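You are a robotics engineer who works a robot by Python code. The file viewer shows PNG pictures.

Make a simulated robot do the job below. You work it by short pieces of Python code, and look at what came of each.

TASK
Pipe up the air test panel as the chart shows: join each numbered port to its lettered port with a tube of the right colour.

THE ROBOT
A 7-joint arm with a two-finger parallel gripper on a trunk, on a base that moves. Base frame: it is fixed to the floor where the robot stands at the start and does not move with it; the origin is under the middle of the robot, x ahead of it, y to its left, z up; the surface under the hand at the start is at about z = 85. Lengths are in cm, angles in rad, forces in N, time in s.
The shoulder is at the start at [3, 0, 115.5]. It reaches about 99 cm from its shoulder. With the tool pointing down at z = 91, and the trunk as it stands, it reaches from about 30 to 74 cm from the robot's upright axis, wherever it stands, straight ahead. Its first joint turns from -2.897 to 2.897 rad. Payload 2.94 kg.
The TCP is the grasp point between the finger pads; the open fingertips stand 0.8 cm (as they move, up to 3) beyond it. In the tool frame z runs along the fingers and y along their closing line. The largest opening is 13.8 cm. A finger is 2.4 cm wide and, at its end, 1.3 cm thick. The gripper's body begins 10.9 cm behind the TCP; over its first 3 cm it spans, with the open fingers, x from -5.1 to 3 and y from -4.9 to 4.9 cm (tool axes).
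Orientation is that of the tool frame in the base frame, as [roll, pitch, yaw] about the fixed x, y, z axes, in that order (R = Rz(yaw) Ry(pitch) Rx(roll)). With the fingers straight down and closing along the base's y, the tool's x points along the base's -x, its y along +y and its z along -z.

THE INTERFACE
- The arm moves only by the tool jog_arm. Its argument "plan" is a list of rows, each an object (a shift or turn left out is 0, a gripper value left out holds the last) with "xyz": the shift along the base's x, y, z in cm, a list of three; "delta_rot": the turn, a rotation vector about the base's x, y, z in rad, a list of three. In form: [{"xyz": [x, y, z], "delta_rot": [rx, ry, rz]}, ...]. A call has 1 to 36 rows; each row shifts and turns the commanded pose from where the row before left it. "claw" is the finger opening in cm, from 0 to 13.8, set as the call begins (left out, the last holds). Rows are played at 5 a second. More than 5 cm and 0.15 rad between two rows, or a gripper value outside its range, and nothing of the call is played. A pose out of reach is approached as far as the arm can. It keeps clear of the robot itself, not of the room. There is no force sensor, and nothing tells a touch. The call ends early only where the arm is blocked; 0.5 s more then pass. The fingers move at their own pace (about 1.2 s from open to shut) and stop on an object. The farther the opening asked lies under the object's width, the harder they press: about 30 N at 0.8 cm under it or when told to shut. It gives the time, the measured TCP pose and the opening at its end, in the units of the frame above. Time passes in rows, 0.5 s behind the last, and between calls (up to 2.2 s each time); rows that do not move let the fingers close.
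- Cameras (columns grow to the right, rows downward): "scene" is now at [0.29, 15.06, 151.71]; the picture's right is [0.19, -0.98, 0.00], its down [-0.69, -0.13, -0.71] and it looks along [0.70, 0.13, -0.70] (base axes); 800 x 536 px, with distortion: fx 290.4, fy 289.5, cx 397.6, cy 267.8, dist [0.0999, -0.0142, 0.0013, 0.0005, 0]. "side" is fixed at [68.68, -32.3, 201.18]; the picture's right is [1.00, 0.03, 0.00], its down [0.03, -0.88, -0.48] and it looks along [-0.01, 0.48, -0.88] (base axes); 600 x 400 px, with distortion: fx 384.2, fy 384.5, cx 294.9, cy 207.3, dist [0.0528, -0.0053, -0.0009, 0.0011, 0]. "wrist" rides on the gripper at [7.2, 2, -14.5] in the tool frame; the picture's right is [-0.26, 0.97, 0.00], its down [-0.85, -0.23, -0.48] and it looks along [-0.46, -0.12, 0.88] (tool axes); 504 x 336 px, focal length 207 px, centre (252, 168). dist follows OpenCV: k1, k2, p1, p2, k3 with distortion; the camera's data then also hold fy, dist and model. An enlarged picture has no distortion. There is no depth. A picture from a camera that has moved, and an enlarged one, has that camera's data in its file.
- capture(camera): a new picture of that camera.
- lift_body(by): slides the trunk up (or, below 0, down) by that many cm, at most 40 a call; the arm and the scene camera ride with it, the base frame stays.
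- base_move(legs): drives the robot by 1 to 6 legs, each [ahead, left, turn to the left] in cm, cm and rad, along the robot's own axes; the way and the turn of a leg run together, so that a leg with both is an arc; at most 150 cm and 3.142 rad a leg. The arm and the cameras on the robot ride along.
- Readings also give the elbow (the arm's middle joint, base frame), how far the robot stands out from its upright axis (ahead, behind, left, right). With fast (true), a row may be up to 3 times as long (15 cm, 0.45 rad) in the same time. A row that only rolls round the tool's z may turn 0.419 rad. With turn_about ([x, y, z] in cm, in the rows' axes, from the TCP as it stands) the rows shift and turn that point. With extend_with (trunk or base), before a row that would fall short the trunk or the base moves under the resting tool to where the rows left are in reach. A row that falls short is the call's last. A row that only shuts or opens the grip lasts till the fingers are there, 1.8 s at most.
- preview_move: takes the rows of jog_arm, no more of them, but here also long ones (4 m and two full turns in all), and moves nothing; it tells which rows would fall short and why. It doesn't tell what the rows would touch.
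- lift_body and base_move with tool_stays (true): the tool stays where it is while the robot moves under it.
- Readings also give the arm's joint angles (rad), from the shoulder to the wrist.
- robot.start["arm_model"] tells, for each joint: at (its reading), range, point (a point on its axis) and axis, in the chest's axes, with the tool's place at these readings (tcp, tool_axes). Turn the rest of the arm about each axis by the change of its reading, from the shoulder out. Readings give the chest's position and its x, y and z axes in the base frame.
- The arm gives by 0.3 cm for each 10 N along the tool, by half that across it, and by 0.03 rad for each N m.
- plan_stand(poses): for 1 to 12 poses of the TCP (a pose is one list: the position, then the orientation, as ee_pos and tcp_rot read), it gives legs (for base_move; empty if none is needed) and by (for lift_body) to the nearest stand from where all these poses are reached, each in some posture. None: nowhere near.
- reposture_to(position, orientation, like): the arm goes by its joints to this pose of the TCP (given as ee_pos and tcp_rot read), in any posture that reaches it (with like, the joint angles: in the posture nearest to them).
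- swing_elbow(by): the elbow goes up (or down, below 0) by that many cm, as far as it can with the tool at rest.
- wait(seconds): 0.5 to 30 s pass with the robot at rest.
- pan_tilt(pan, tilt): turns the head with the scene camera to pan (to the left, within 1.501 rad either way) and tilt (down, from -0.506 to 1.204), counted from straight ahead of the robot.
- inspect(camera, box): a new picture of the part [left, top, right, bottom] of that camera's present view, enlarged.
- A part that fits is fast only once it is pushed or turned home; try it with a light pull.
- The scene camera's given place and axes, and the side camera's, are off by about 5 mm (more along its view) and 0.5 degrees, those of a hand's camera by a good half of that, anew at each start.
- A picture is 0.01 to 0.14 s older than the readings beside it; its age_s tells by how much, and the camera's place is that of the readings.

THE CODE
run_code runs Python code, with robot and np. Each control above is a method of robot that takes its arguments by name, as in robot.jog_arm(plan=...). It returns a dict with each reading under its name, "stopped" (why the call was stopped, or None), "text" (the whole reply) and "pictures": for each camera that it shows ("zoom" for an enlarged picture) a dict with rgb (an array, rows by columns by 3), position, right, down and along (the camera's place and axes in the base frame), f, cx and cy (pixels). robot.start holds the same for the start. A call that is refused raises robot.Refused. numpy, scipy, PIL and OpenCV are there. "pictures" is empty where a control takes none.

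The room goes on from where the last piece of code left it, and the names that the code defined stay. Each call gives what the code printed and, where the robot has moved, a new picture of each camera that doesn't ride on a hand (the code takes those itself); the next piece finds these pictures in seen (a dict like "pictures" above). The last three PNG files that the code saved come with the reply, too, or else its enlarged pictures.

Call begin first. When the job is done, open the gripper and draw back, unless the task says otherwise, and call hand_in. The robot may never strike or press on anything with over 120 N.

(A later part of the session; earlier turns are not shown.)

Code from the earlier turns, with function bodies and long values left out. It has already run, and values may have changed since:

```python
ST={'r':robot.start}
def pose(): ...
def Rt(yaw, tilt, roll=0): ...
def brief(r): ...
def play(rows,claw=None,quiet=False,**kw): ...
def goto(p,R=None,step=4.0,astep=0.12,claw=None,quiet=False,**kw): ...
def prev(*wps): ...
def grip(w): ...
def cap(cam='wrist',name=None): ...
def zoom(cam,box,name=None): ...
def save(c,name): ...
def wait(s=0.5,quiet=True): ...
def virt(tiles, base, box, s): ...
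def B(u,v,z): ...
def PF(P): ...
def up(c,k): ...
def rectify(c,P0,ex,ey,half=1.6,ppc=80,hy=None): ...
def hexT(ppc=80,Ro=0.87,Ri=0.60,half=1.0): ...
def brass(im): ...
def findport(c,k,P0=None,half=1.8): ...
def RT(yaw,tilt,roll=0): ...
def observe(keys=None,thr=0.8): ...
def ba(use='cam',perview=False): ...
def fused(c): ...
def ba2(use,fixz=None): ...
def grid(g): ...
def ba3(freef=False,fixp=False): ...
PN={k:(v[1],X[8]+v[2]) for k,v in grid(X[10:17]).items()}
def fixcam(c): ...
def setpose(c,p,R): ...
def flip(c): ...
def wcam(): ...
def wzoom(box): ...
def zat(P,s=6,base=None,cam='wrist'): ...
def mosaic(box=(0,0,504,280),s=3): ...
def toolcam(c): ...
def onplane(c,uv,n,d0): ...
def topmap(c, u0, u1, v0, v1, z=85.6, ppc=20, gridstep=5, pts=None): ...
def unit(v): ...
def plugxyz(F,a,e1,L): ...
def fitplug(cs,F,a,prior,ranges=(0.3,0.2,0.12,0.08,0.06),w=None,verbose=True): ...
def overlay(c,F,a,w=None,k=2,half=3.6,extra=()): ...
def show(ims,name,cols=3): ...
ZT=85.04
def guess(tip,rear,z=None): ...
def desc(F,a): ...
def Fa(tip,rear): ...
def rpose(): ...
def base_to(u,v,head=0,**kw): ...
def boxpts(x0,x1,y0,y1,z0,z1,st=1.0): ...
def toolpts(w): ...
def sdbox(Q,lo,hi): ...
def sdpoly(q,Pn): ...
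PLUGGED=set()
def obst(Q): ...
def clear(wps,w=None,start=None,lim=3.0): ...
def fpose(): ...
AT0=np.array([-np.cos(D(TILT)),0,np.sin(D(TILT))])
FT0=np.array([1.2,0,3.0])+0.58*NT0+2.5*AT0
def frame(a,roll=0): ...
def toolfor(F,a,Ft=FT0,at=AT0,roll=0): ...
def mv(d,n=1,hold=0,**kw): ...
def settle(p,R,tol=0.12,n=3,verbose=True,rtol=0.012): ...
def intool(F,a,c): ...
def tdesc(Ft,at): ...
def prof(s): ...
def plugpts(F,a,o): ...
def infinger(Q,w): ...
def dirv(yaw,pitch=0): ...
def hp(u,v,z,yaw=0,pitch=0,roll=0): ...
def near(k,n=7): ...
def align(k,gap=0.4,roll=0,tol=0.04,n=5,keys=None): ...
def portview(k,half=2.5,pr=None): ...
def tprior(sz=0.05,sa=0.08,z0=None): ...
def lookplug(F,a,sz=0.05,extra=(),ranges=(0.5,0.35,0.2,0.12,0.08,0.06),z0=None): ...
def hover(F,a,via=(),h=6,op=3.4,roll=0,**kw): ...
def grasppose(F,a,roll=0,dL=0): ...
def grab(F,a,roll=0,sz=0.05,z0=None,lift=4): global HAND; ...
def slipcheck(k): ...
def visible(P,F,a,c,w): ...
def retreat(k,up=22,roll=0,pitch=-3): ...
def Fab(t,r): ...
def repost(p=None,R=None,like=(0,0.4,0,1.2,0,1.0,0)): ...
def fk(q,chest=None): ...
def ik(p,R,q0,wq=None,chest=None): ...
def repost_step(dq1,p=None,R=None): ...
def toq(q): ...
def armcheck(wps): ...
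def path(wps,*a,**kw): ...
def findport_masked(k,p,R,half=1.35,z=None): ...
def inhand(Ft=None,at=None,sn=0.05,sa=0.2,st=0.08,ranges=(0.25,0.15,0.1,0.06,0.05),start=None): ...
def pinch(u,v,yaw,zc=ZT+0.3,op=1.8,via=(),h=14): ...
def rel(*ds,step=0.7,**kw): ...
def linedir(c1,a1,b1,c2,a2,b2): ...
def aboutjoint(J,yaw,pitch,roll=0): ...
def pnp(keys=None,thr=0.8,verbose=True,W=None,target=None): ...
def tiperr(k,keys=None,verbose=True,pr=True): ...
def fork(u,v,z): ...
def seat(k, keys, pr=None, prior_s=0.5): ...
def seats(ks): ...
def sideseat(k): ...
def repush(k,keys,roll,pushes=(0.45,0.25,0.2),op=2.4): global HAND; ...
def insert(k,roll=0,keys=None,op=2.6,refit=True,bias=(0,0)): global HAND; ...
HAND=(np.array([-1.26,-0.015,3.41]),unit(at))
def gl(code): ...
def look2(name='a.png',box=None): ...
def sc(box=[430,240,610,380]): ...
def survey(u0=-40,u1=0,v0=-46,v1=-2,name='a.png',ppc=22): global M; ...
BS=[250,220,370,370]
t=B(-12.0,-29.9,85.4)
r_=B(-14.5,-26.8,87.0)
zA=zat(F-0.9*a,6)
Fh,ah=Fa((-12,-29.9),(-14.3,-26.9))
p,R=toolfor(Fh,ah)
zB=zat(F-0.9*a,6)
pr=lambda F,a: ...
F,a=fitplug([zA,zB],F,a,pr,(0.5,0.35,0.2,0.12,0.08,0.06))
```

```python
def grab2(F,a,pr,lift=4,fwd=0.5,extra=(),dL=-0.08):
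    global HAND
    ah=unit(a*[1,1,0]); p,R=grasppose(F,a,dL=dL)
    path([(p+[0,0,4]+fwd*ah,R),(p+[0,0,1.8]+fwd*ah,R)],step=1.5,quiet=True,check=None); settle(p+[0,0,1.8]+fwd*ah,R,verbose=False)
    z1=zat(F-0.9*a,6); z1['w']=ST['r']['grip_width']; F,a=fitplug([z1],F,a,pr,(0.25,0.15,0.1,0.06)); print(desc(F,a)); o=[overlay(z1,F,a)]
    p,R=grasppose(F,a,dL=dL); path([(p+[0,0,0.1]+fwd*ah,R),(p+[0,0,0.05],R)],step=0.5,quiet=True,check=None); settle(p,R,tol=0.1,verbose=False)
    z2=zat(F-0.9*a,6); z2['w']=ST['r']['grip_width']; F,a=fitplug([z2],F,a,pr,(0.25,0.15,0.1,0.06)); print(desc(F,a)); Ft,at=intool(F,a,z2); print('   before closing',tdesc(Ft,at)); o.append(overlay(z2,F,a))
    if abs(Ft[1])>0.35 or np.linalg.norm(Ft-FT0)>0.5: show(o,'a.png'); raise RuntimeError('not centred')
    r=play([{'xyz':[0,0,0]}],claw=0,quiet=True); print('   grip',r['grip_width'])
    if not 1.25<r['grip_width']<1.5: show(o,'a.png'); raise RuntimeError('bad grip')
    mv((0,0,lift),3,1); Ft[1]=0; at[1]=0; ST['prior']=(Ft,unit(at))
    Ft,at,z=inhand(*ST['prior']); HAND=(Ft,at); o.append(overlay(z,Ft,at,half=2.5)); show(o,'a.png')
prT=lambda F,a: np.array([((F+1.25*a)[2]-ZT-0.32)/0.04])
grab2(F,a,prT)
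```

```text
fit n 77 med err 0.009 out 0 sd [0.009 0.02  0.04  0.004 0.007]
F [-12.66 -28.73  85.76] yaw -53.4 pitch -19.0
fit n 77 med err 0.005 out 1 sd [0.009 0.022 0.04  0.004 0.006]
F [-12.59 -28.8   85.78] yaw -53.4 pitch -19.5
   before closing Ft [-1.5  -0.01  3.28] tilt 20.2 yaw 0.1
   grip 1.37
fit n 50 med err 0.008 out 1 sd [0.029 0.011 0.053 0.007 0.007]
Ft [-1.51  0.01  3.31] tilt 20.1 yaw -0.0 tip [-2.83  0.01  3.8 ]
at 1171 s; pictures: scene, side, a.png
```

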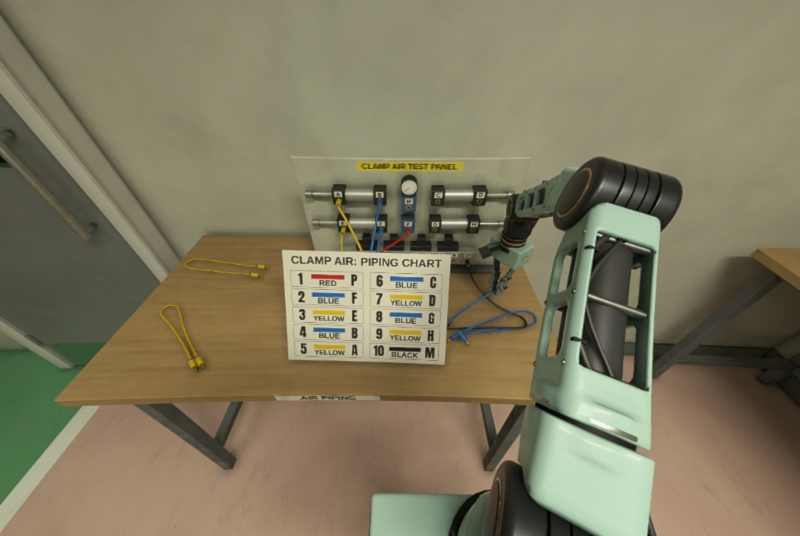

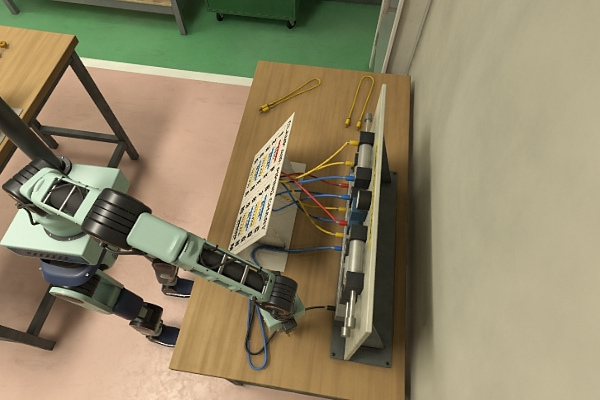

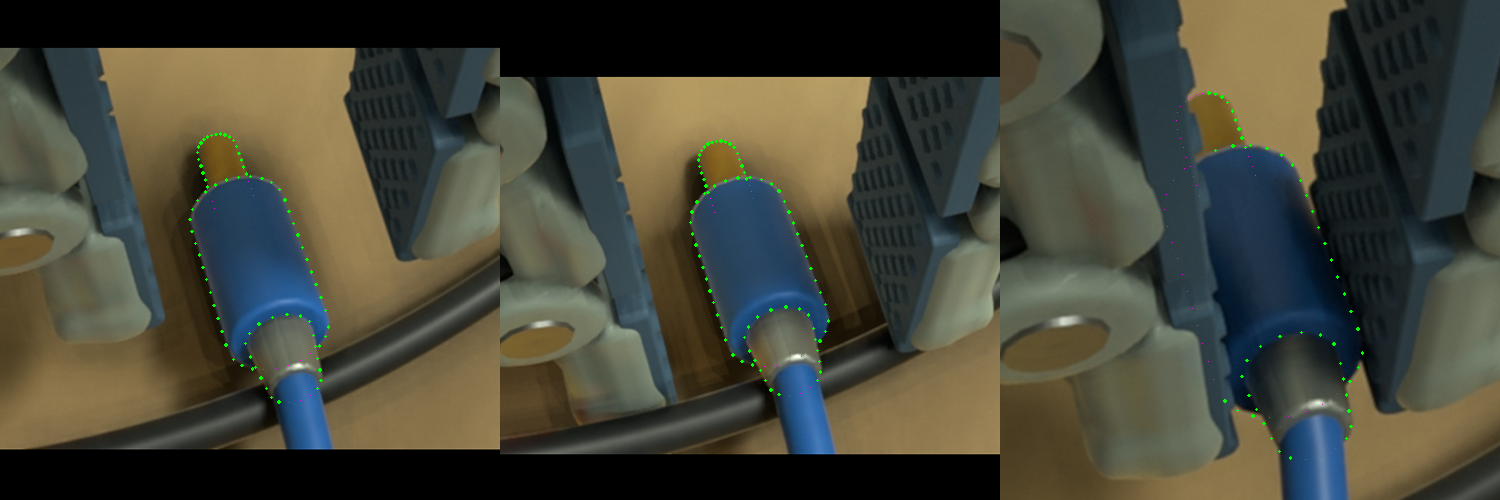

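```python
wps=[hp(-11,-28,93,-50,0),hp(-8,-25,99,-35,5),hp(-5.5,-18,108,-15,5),hp(-3.5,-11,113,-4,2),hp(-2.3,-8.5,114.1,0,0)]
path(wps,step=1.2,quiet=True,check=0.8); wait(1); print(ST['r']['joint angles'])
show([zoom('side',[220,170,380,330])['rgb'],flip(wcam())['rgb']],'a.png'); pnp();
```

```text
clear: {'cam-chart': (-0.02, 1)}
Traceback (most recent call last):
  File "code164", line 2, in <module>
    path(wps,step=1.2,quiet=True,check=0.8); wait(1); print(ST['r']['joint angles'])
    ~~~~^^^^^^^^^^^^^^^^^^^^^^^^^^^^^^^^^^^
  File "code63", line 17, in path
    return _path(wps,*a,**kw)
  File "code38", line 3, in path
    if check is not None and clear(wps,claw,lim=2.0)<check: raise RuntimeError('too close')
                                                            ^^^^^^^^^^^^^^^^^^^^^^^^^^^^^^^
RuntimeError: too close
at 1171 s; pictures: none, as the robot has not moved
```

```python
wps=[hp(-10,-28,93,-45,-8),hp(-7,-26,99,-28,0),hp(-5,-19,108,-12,3),hp(-3.5,-11,113,-4,2),hp(-2.3,-8.5,114.1,0,0)]
path(wps,step=1.2,quiet=True,check=0.8); wait(1); print(ST['r']['joint angles'])
show([zoom('side',[220,170,380,330])['rgb'],flip(wcam())['rgb']],'a.png'); pnp();
```

```text
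clear: {}
[0.271, 0.707, 0.515, 1.211, -0.44, 0.965, 0.286]
pnp ['7', '9', 'D', 'H', 'M'] d(uvz) [ 0.02  -0.019  0.03 ] rms 0.29
at 1179 s; pictures: scene, side, a.png
```

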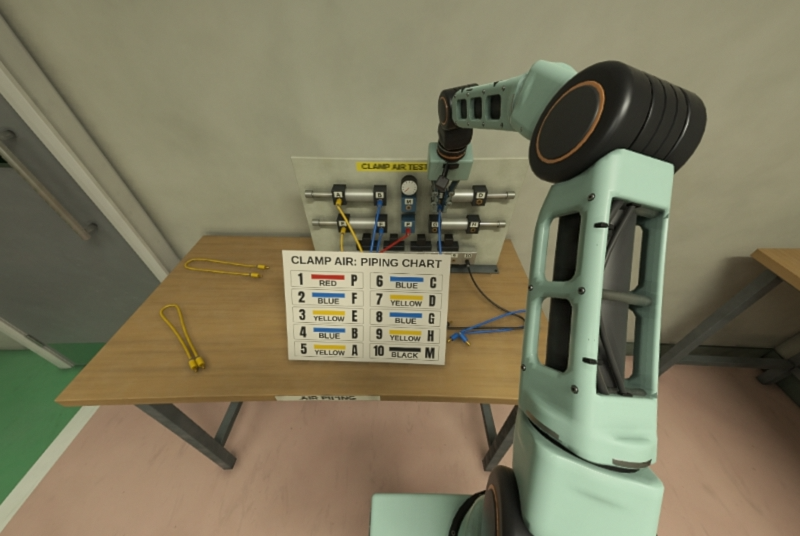

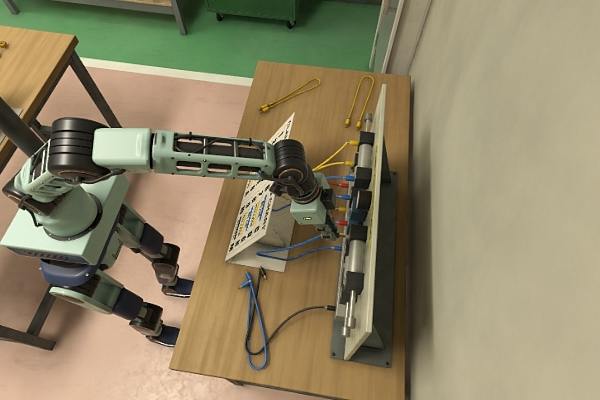

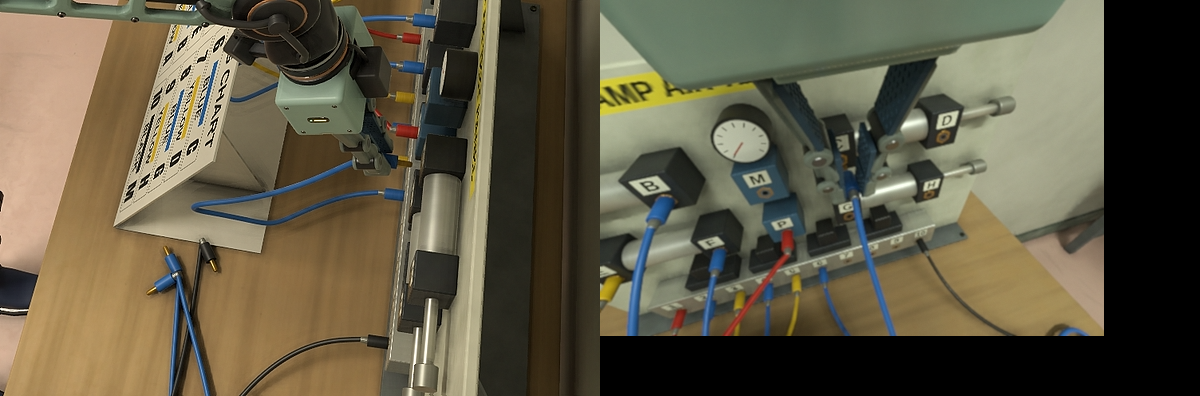

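```python
insert('C',0,keys=['7','9','D','H','M'],op=2.5)
```

```text
fit n 51 med err 0.01 out 0 sd [0.029 0.011 0.054 0.006 0.007]
Ft [-1.49 -0.01  3.3 ] tilt 20.3 yaw -0.4 tip [-2.81 -0.02  3.79]
  tip [-0.27 -0.02 -0.04] y-0.6 p-0.2 n 6 tries 1 port seen at [ 0.    0.01 -0.  ] 0.98
  tip [-0.09  0.01  0.05] y-0.5 p-0.1 n 6   lag 0.12
  tip [0.22 0.03 0.07] y-0.6 p0.0 n 5   lag 0.10
  tip [0.32 0.02 0.05] y-0.4 p-0.1 n 5   lag 0.31
  tip [0.75 0.01 0.  ] y-0.5 p-0.3 n 5   lag 0.35 slip 0.09
  tip [ 0.93  0.   -0.06] y-0.5 p-0.7 n 5   lag 0.62 slip 0.10
  tip [ 1.31 -0.01 -0.08] y-0.6 p-0.7 n 5   lag 0.59 slip 0.07
  tip [ 1.36 -0.   -0.08] y-0.6 p-1.1 n 5   lag 0.79 slip 0.07
  tip [ 1.36 -0.02 -0.03] y-0.5 p0.3 n 5   pull test: moved -0.01
seat C F [  0.05  -8.51 114.  ] yaw -0.0 pitch 2.8
PLUGGED ['1', '10', '2', '3', '4', '5', '6', 'A', 'B', 'C', 'E', 'F', 'P']
at 1186 s; pictures: scene, side, a.png
```

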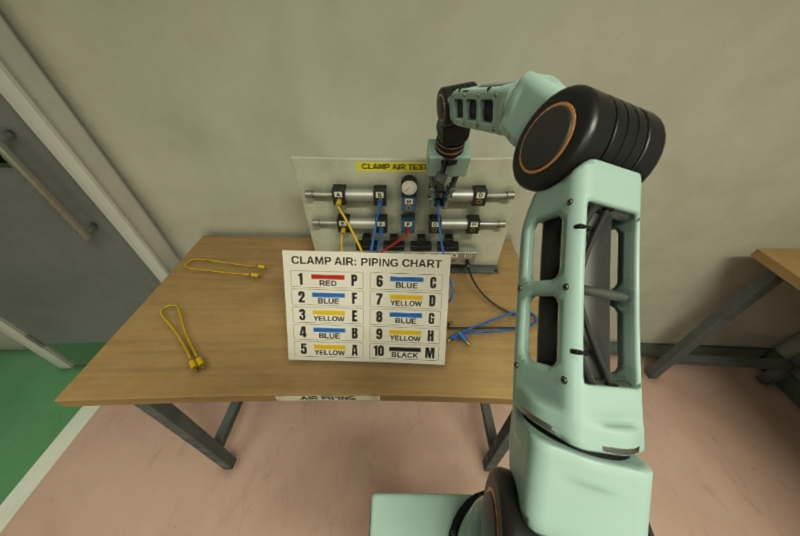

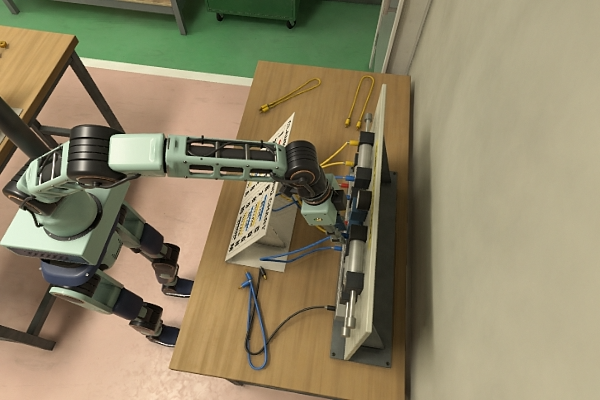

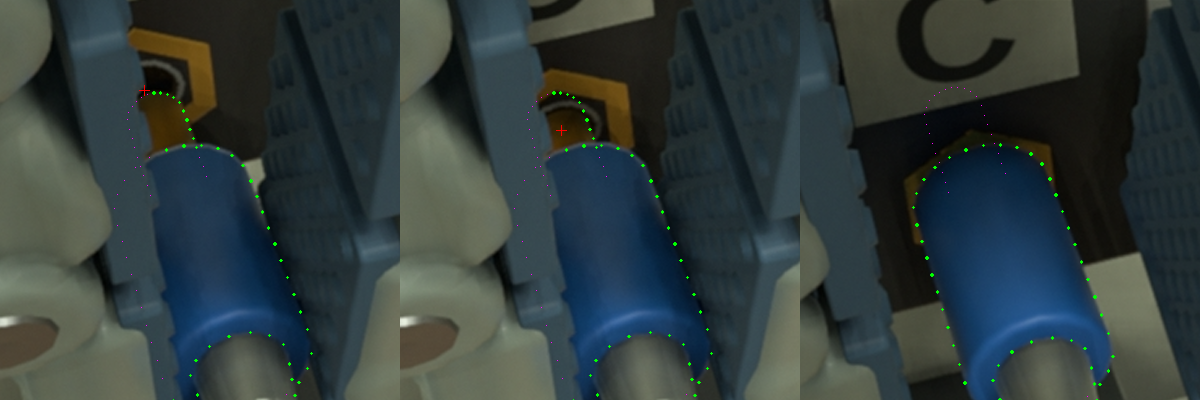

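```python
retreat('C',up=14)
def whatif(k,roll,extra,w=2.4):
    old=set(PLUGGED); PLUGGED.update(extra); PLUGGED.discard(k)
    try:
        a_=toolfor(B(-2.2,*PN[k]),dirv(0,0),FT0,AT0,roll); b_=toolfor(B(0,*PN[k]),dirv(0,0),FT0,AT0,roll)
        print(k,roll,sorted(extra),end=' '); clear([b_],w=w,start=a_,lim=2.0)
    finally:
        PLUGGED.clear(); PLUGGED.update(old)
for ro in (20,26,32): whatif('7',ro,{'8','G'})
for ro in (15,22): whatif('7',ro,set())
for ro in (15,25,40): whatif('8',ro,{'7','D'})
for ro in (30,45,80): whatif('G',ro,{'7','D','8'})
for ro in (25,32): whatif('9',ro,{'7','D','8','G'})
for ro in (40,50): whatif('H',ro,{'7','D','8','G','9'})
```

```text
clear: {}
7 20 ['8', 'G'] clear: {'tip-panel': (0.24, 0), 'tip-plugs': (0.93, 0), 'fing2-panel': (0.88, 0), 'fing2-plugs': (-0.12, 0), 'body-plugs': (0.51, 0), 'fing-plugs': (0.98, 0), 'body-panel': (1.33, 0)}
7 26 ['8', 'G'] clear: {'tip-panel': (0.24, 0), 'tip-plugs': (0.72, 0), 'fing-plugs': (0.9, 0), 'fing2-panel': (0.88, 0), 'fing2-plugs': (-0.26, 0), 'body-plugs': (0.7, 0), 'body-panel': (1.33, 0)}
7 32 ['8', 'G'] clear: {'tip-panel': (0.24, 0), 'tip-plugs': (0.45, 0), 'fing-plugs': (0.91, 0), 'fing2-panel': (0.88, 0), 'fing2-plugs': (-0.43, 0), 'body-plugs': (1.23, 0), 'body-panel': (1.33, 0)}
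7 15 [] clear: {'tip-panel': (0.24, 0), 'tip-plugs': (1.34, 0), 'fing2-panel': (0.88, 0), 'fing2-plugs': (2.0, 0), 'body-panel': (1.33, 0), 'body-plugs': (1.76, 0)}
7 22 [] clear: {'tip-panel': (0.24, 0), 'tip-plugs': (1.36, 0), 'fing2-panel': (0.88, 0), 'body-panel': (1.33, 0)}
8 15 ['7', 'D'] clear: {'tip-panel': (0.24, 0), 'tip-plugs': (1.34, 0), 'fing2-panel': (0.88, 0), 'fing2-plugs': (2.0, 0), 'body-panel': (1.33, 0)}
8 25 ['7', 'D'] clear: {'tip-panel': (0.24, 0), 'tip-plugs': (1.39, 0), 'fing2-panel': (0.88, 0), 'body-panel': (1.33, 0)}
8 40 ['7', 'D'] clear: {'tip-panel': (0.24, 0), 'tip-plugs': (1.68, 0), 'fing-plugs': (1.46, 0), 'fing2-panel': (0.88, 0), 'body-panel': (1.33, 0)}
G 30 ['7', '8', 'D'] clear: {'tip-panel': (0.24, 0), 'fing-plugs': (-0.11, 0), 'fing2-panel': (0.88, 0), 'body-plugs': (0.15, 0), 'body-panel': (1.33, 0)}
G 45 ['7', '8', 'D'] clear: {'tip-panel': (0.24, 0), 'fing-plugs': (1.5, 0), 'fing2-panel': (0.88, 0), 'body-plugs': (-0.33, 0), 'body-panel': (1.33, 0)}
G 80 ['7', '8', 'D'] clear: {'tip-panel': (0.24, 0), 'fing2-panel': (0.88, 0), 'body-panel': (1.33, 0)}
9 25 ['7', '8', 'D', 'G'] clear: {'tip-panel': (0.24, 0), 'tip-plugs': (0.76, 0), 'fing2-panel': (0.88, 0), 'fing2-plugs': (-0.19, 0), 'body-panel': (1.33, 0)}
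9 32 ['7', '8', 'D', 'G'] clear: {'tip-panel': (0.24, 0), 'tip-plugs': (0.45, 0), 'fing2-panel': (0.88, 0), 'fing2-plugs': (-0.43, 0), 'body-panel': (1.33, 0)}
H 40 ['7', '8', '9', 'D', 'G'] clear: {'tip-panel': (0.24, 0), 'fing-plugs': (0.89, 0), 'fing2-panel': (0.88, 0)}
H 50 ['7', '8', '9', 'D', 'G'] clear: {'tip-panel': (0.24, 0), 'fing2-panel': (0.88, 0)}
at 1189 s; pictures: scene, side
```

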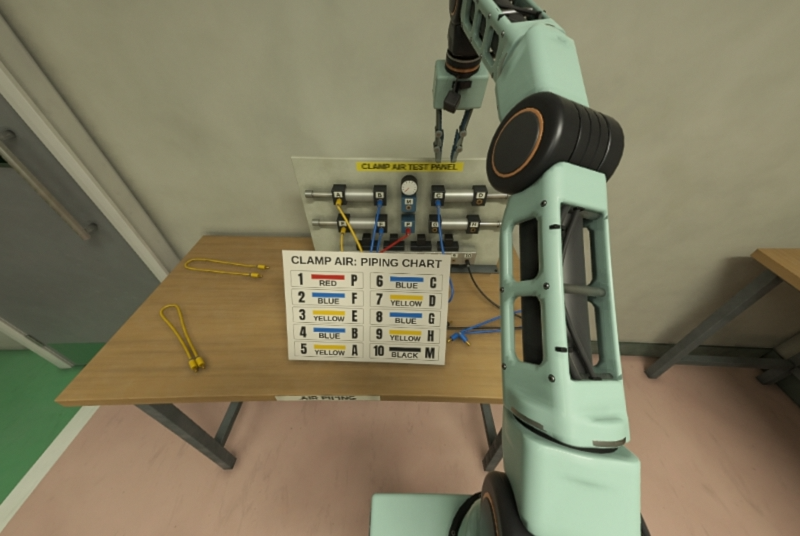

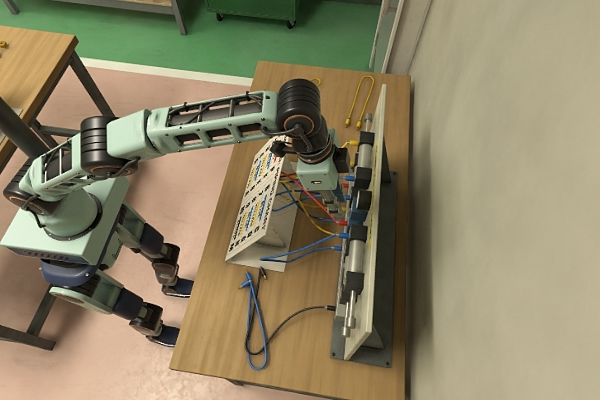

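```python
path([(B(-14,-20,126),RT(0,10)),(B(-22,-27,110),RT(0,0))],quiet=True,check=0.5); grip(13.8); wait(0.5)
survey(-36,-2,-44,0,ppc=24); print(ST['r']['joint angles'])
```

```text
clear: {}
t 1192.8 p [56.16, -8.35, 109.9] rot [3.14, -0.002, 3.018] g 13.75 q [0.675, 0.614, 0.515, 1.522, -0.325, 1.093, -0.073] el [24.72, -0.72, 150.42]  
[0.675, 0.614, 0.515, 1.522, -0.325, 1.093, -0.073]
at 1193 s; pictures: scene, side, a.png
```

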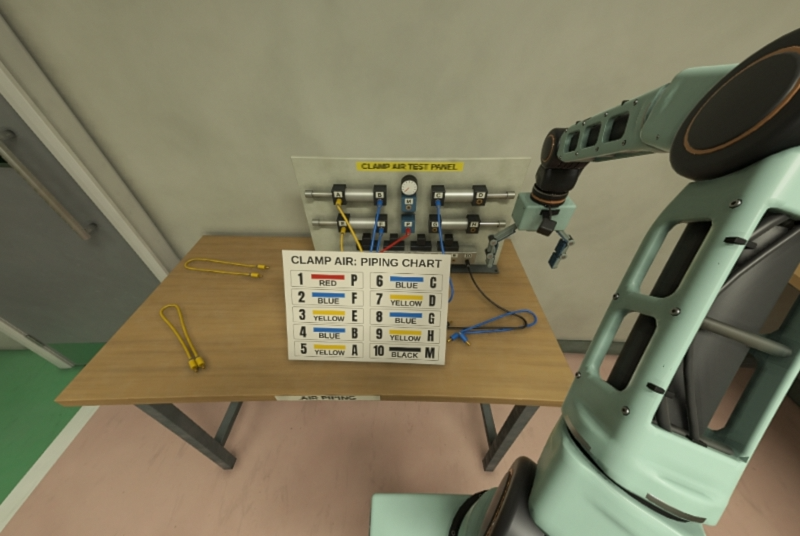

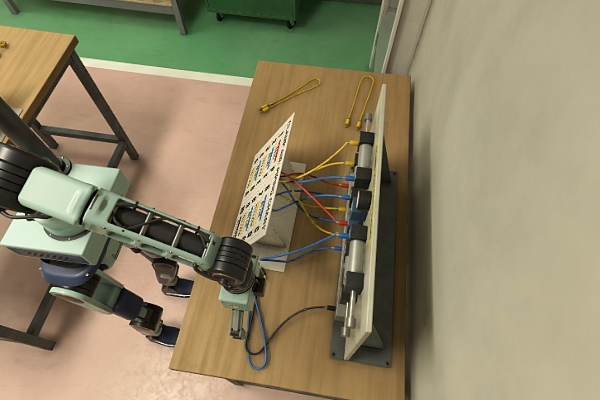

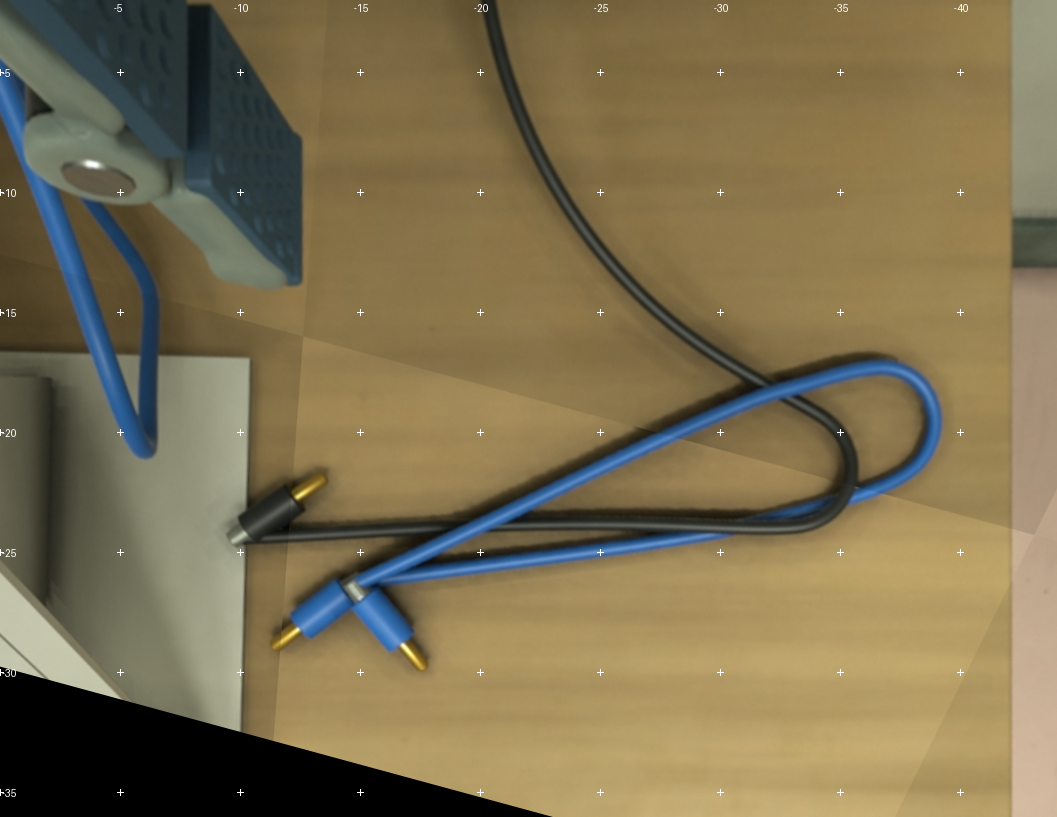

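```python
pp,Rp=pinch(-20.8,-26.5,114,op=1.5,via=[(B(-21,-27,106),RT(55,0))],h=10)
path([(pp+[0,0,0.1],Rp)],step=0.7,quiet=True,check=None); settle(pp+[0,0,0.05],Rp,tol=0.1,verbose=False)
z=zat(B(-20.8,-26.5,85.8),5); r=play([{'xyz':[0,0,0]}],claw=0,quiet=True); print(r['grip_width'])
o=[z['rgb']]
if 0.3<r['grip_width']<0.8:
    path([(B(-20.8,-26.5,93.5),Rp)],step=1,quiet=True,check=None); o.append(zoom('side',BS)['rgb']); o.append(sc())
show(o,'a.png')
```

```text
clear: {}
0.53
at 1204 s; pictures: scene, side, a.png
```

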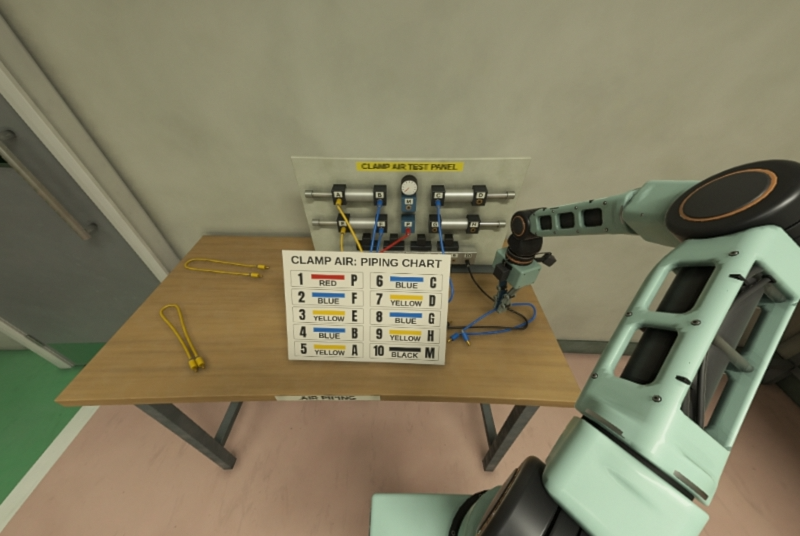

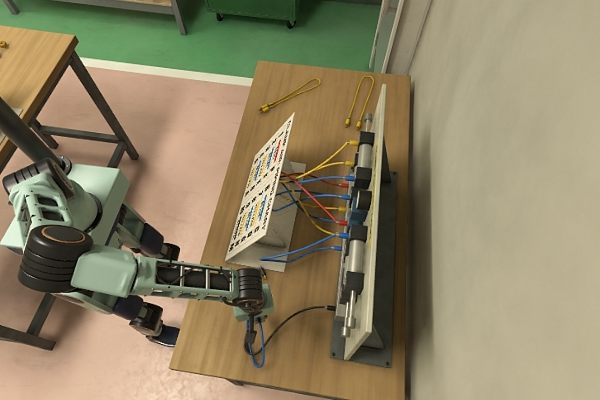

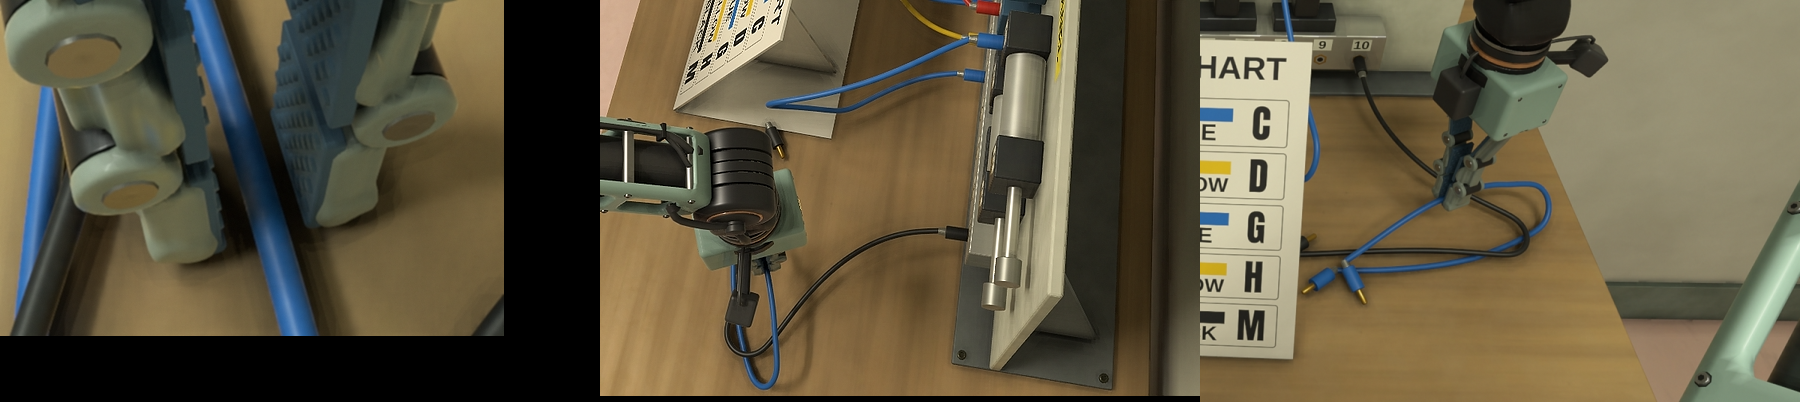

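```python
o=[]
path([(B(-21.5,-25,99),Rp),(B(-21.5,-24,104),Rp)],step=1,quiet=True,check=None); wait(0.5); o.append(sc())
path([(B(-18,-23,104),RT(85,0)),(B(-14,-21,103),RT(55,0))],step=1,astep=0.08,quiet=True,check=0.5); wait(1); o.append(sc()); o.append(zoom('side',BS)['rgb']); o.append(flip(wcam())['rgb']); show(o,'a.png',2)
```

```text
clear: {}
at 1213 s; pictures: scene, side, a.png
```

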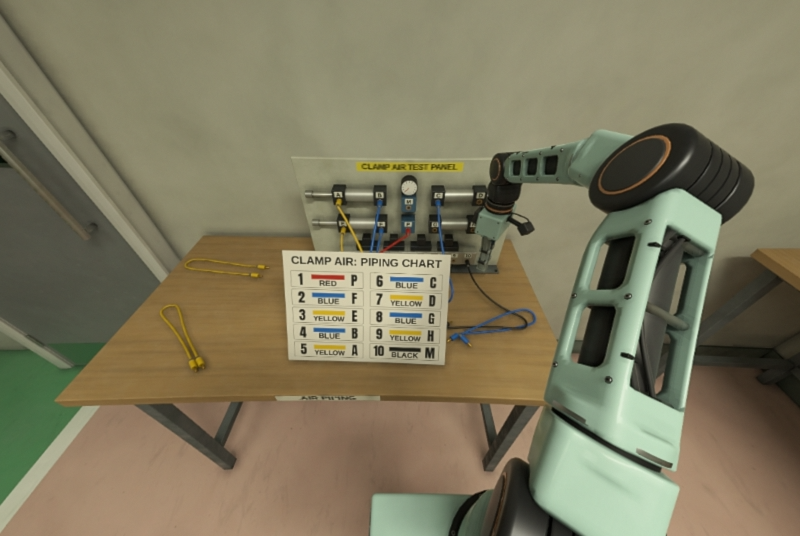

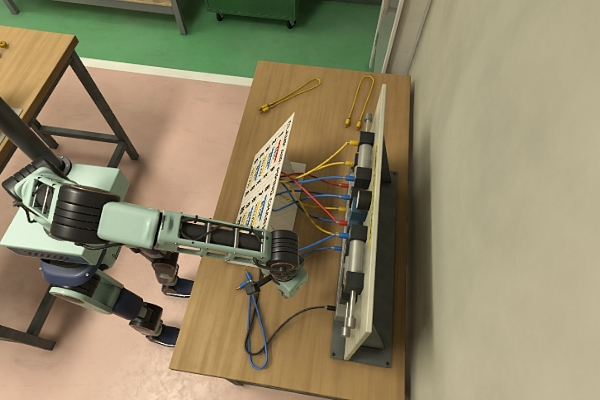

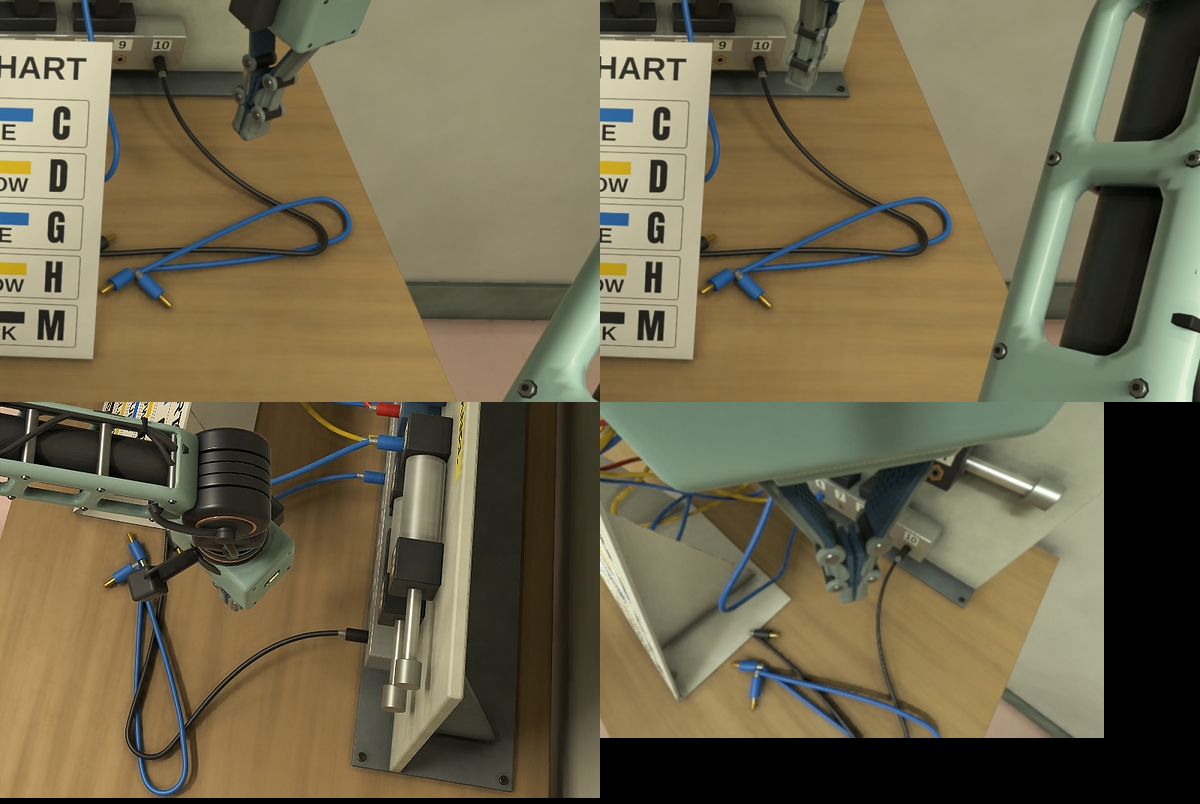

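```python
pp,Rp=pinch(-20.8,-26.5,114,op=1.6,via=[(B(-18,-25,102),RT(90,0))],h=8)
z=zat(B(-21,-25,85.8),3); I=topmap(z,-30,-14,-34,-16,z=85.9,ppc=36,gridstep=2); show([np.array(I),z['rgb']],'a.png'); print(PF(fpose()[0]))
```

```text
clear: {}
[-20.697 -26.456  90.6  ]
at 1217 s; pictures: scene, side, a.png
```

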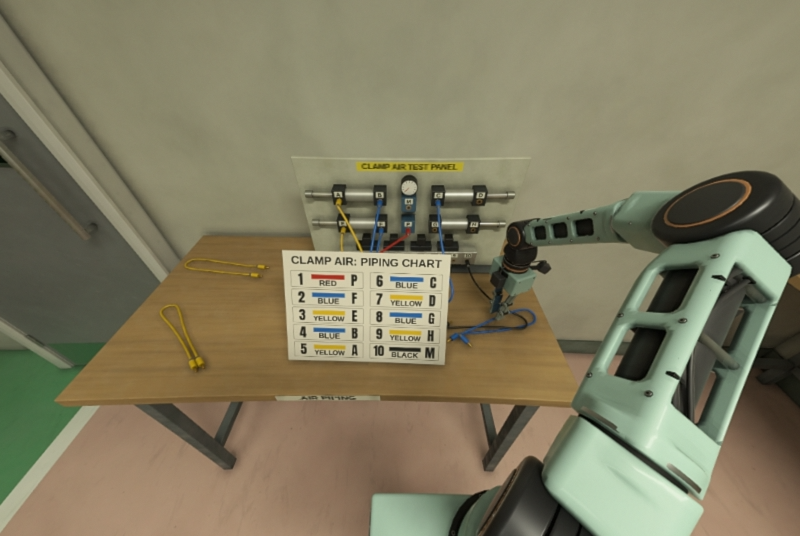

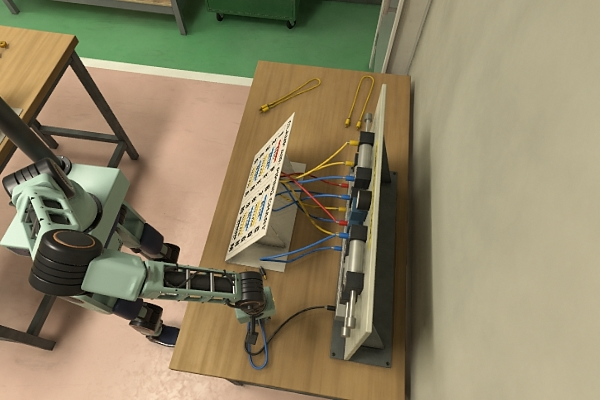

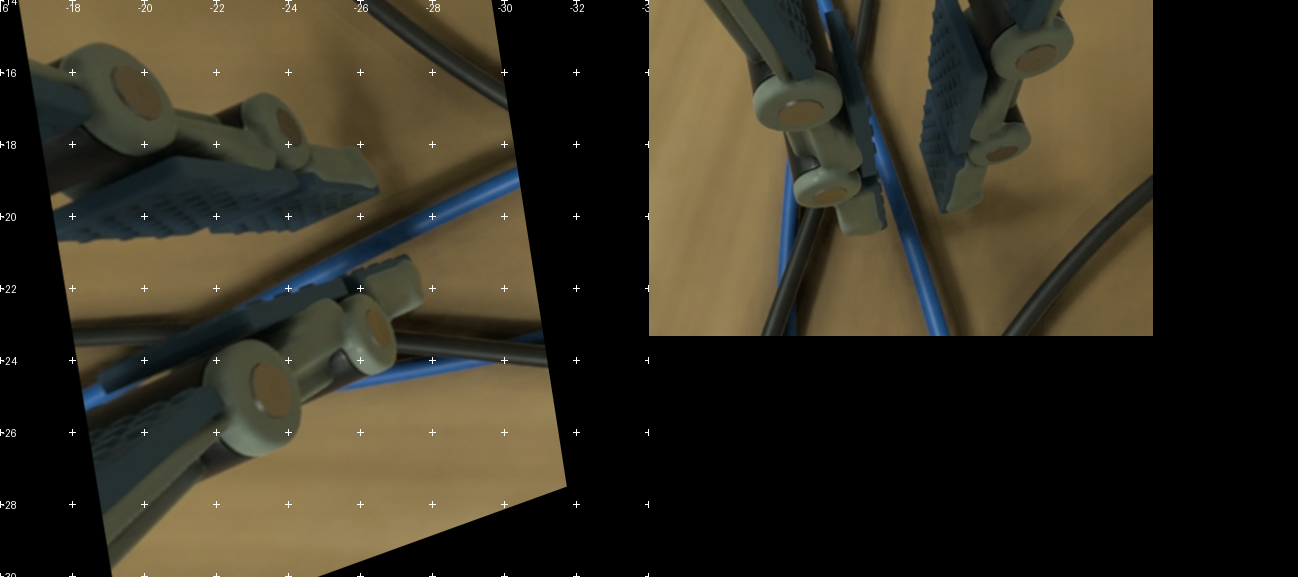

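```python
pp=B(-20.5,-27.0,87.93)
path([(pp+[0,0,0.3],Rp)],step=0.7,quiet=True,check=None); settle(pp,Rp,tol=0.08,verbose=False); print(PF(fpose()[0]))
r=play([{'xyz':[0,0,0]}],claw=0.3,quiet=True); wait(0.6); print(ST['r']['grip_width'])
o=[]
def tipview():
    p,R=pose(); return zat(p+R@[0,0,2.6],6)['rgb']
o.append(tipview())
for w in [(-20.8,-26.5,93.5),(-21.5,-25,99),(-21.5,-24,104)]:
    r=path([(B(*w),Rp)],step=1,quiet=True,check=None); print(r['grip_width']); o.append(tipview())
    if r['grip_width']<0.36: break
o.append(sc()); show(o,'a.png',3)
```

```text
[-20.393 -27.003  87.935]
0.53
0.53
0.53
0.53
at 1228 s; pictures: scene, side, a.png
```

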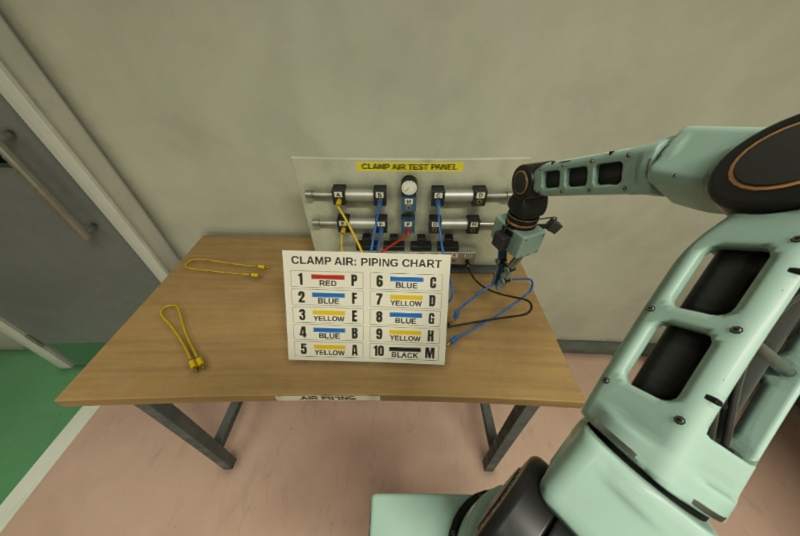

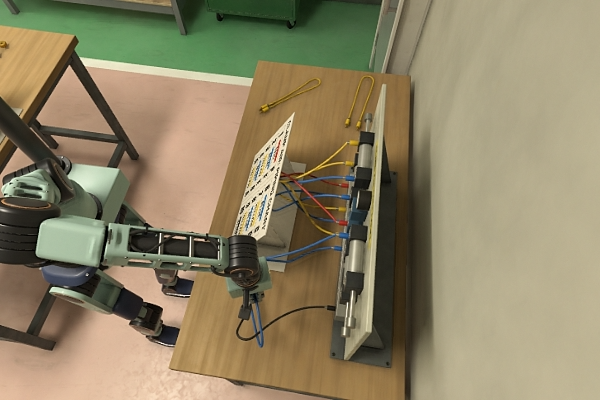

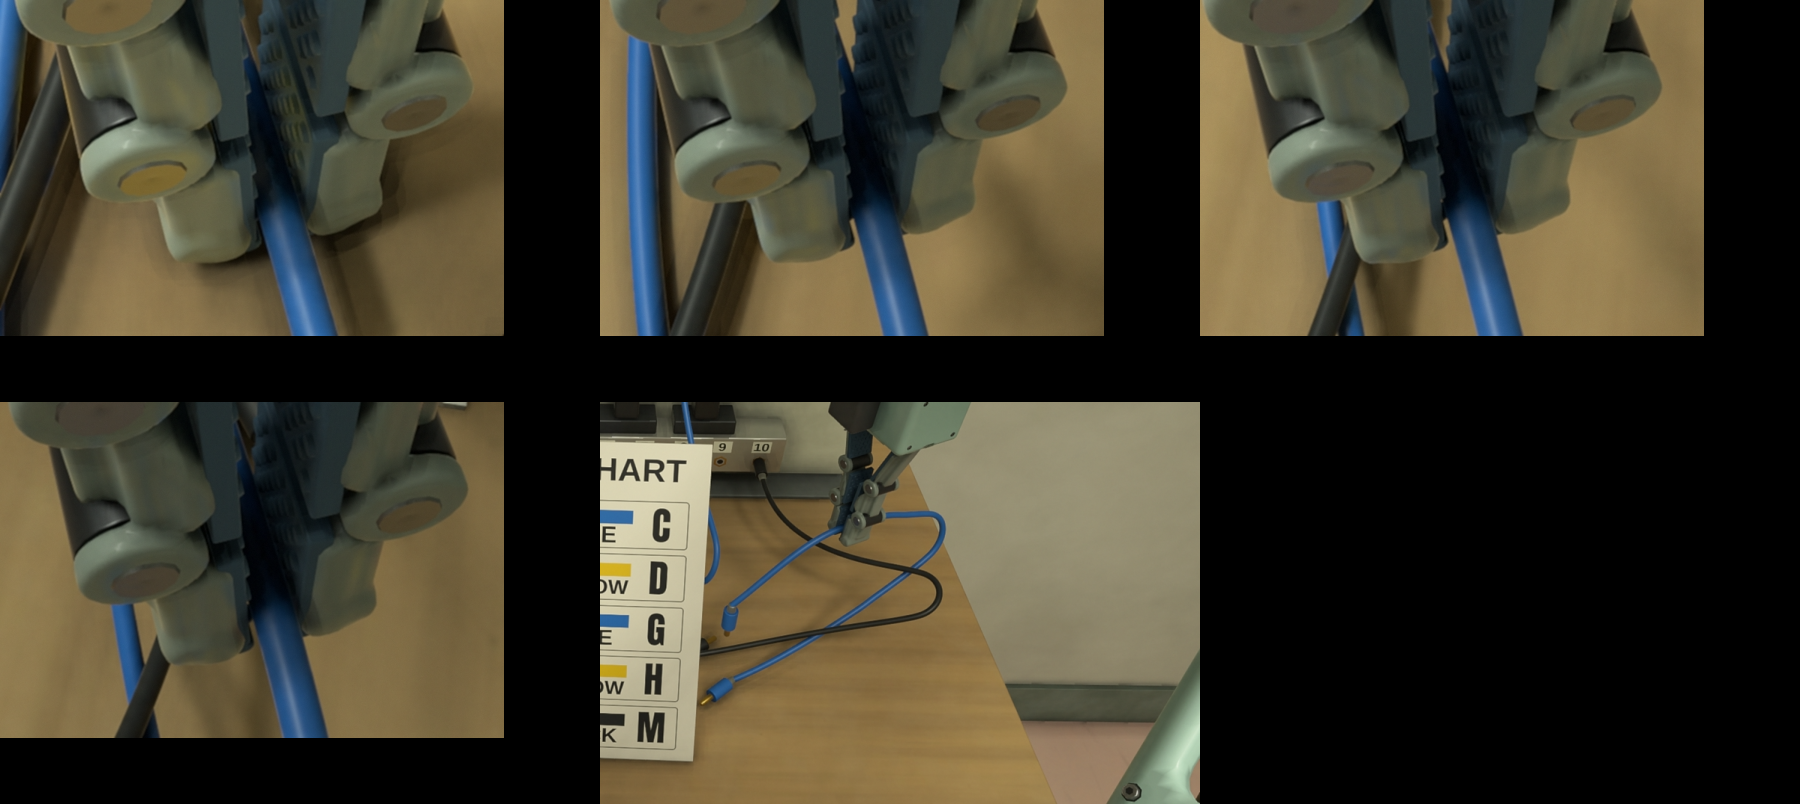

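```python
o=[]
r=path([(B(-18,-24,103),RT(85,0)),(B(-14,-21.5,101.5),RT(57,0))],step=1,astep=0.08,quiet=True,check=0.5); wait(1); print(r['grip_width']); o.append(sc([400,220,580,380])); o.append(zoom('side',BS)['rgb']); o.append(flip(wcam())['rgb']); show(o,'a.png',2)
```

```text
clear: {}
0.53
at 1234 s; pictures: scene, side, a.png
```

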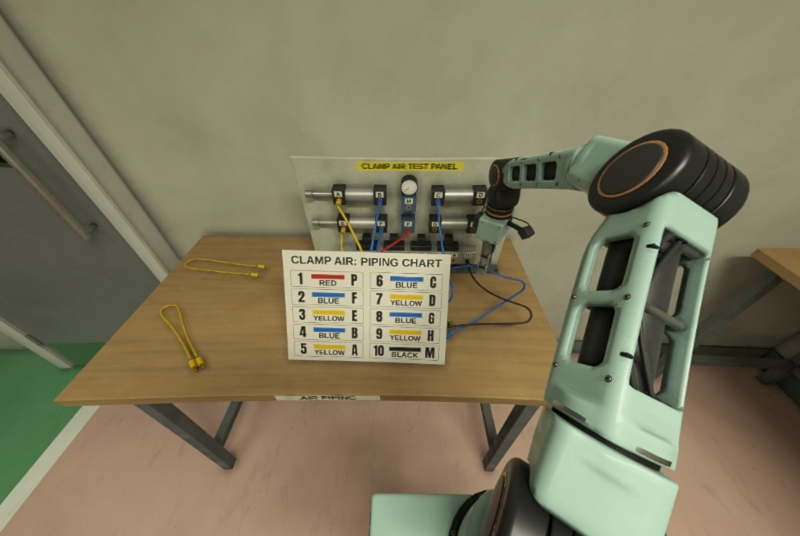

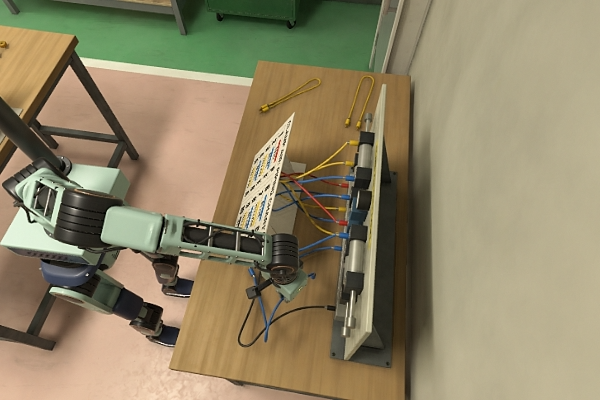

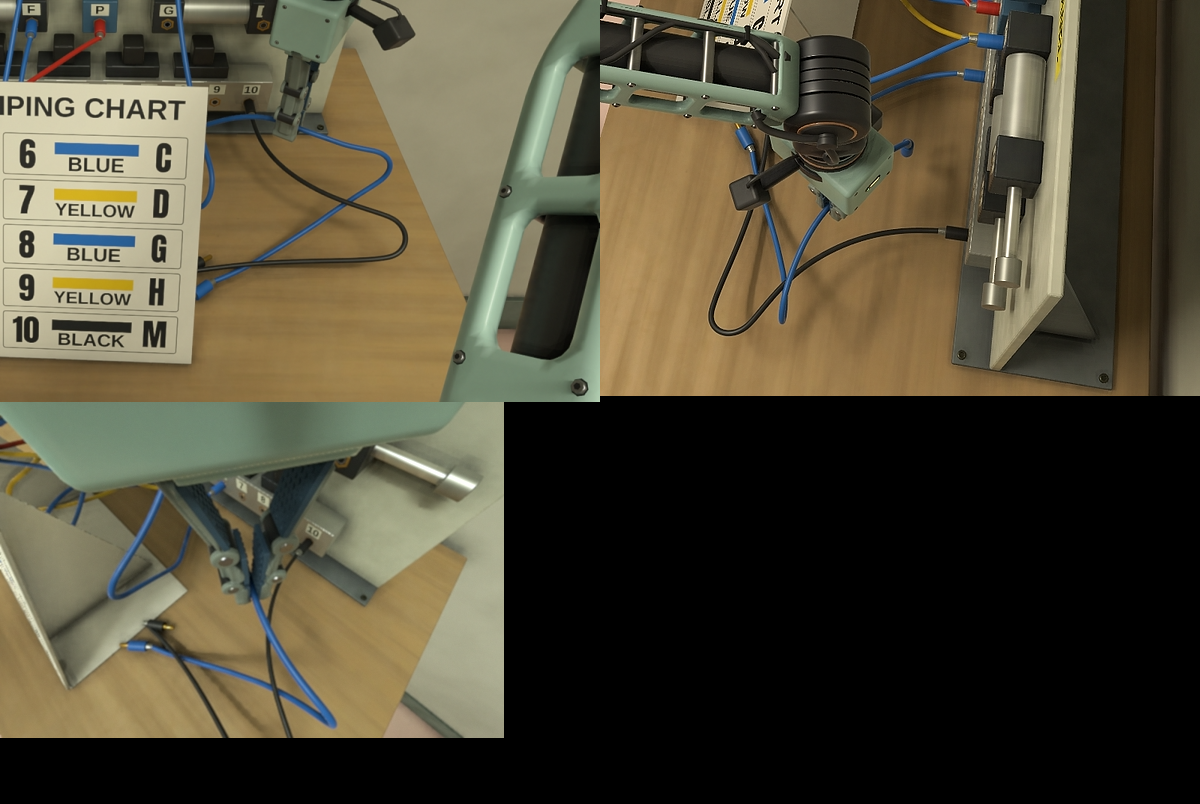

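```python
Rq=RT(57,0)
r=path([(B(-14,-21.5,99.5),Rq),(B(-15.5,-23.6,97),Rq),(B(-17,-25.8,93.5),Rq),(B(-17.8,-27,89.2),Rq)],step=0.9,quiet=True,check=0.3); wait(1.5); print(r['grip_width'])
grip(1.8); rel((0,0,8),step=1.5,check=None)
path([(B(-19,-27,110),RT(0,0))],quiet=True,check=0.5); grip(13.8); wait(0.5); survey(-38,0,-44,0,ppc=24)
```

```text
clear: {'tip-table': (1.16, 3)}
0.53
t 1240.2 p [60.17, -8.65, 89.2] rot [-3.14, 0.002, -2.275] g 1.8 q [0.642, 1.061, 0.548, 1.422, -0.654, 0.84, -0.857] el [32.32, -6.72, 137.61]  
clear: {}
t 1245.6 p [59.1, -8.47, 110.22] rot [3.137, 0.006, 3.013] g 13.8 q [0.625, 0.681, 0.503, 1.401, -0.333, 1.14, -0.061] el [26.32, -1.19, 148.74]
at 1246 s; pictures: scene, side, a.png
```

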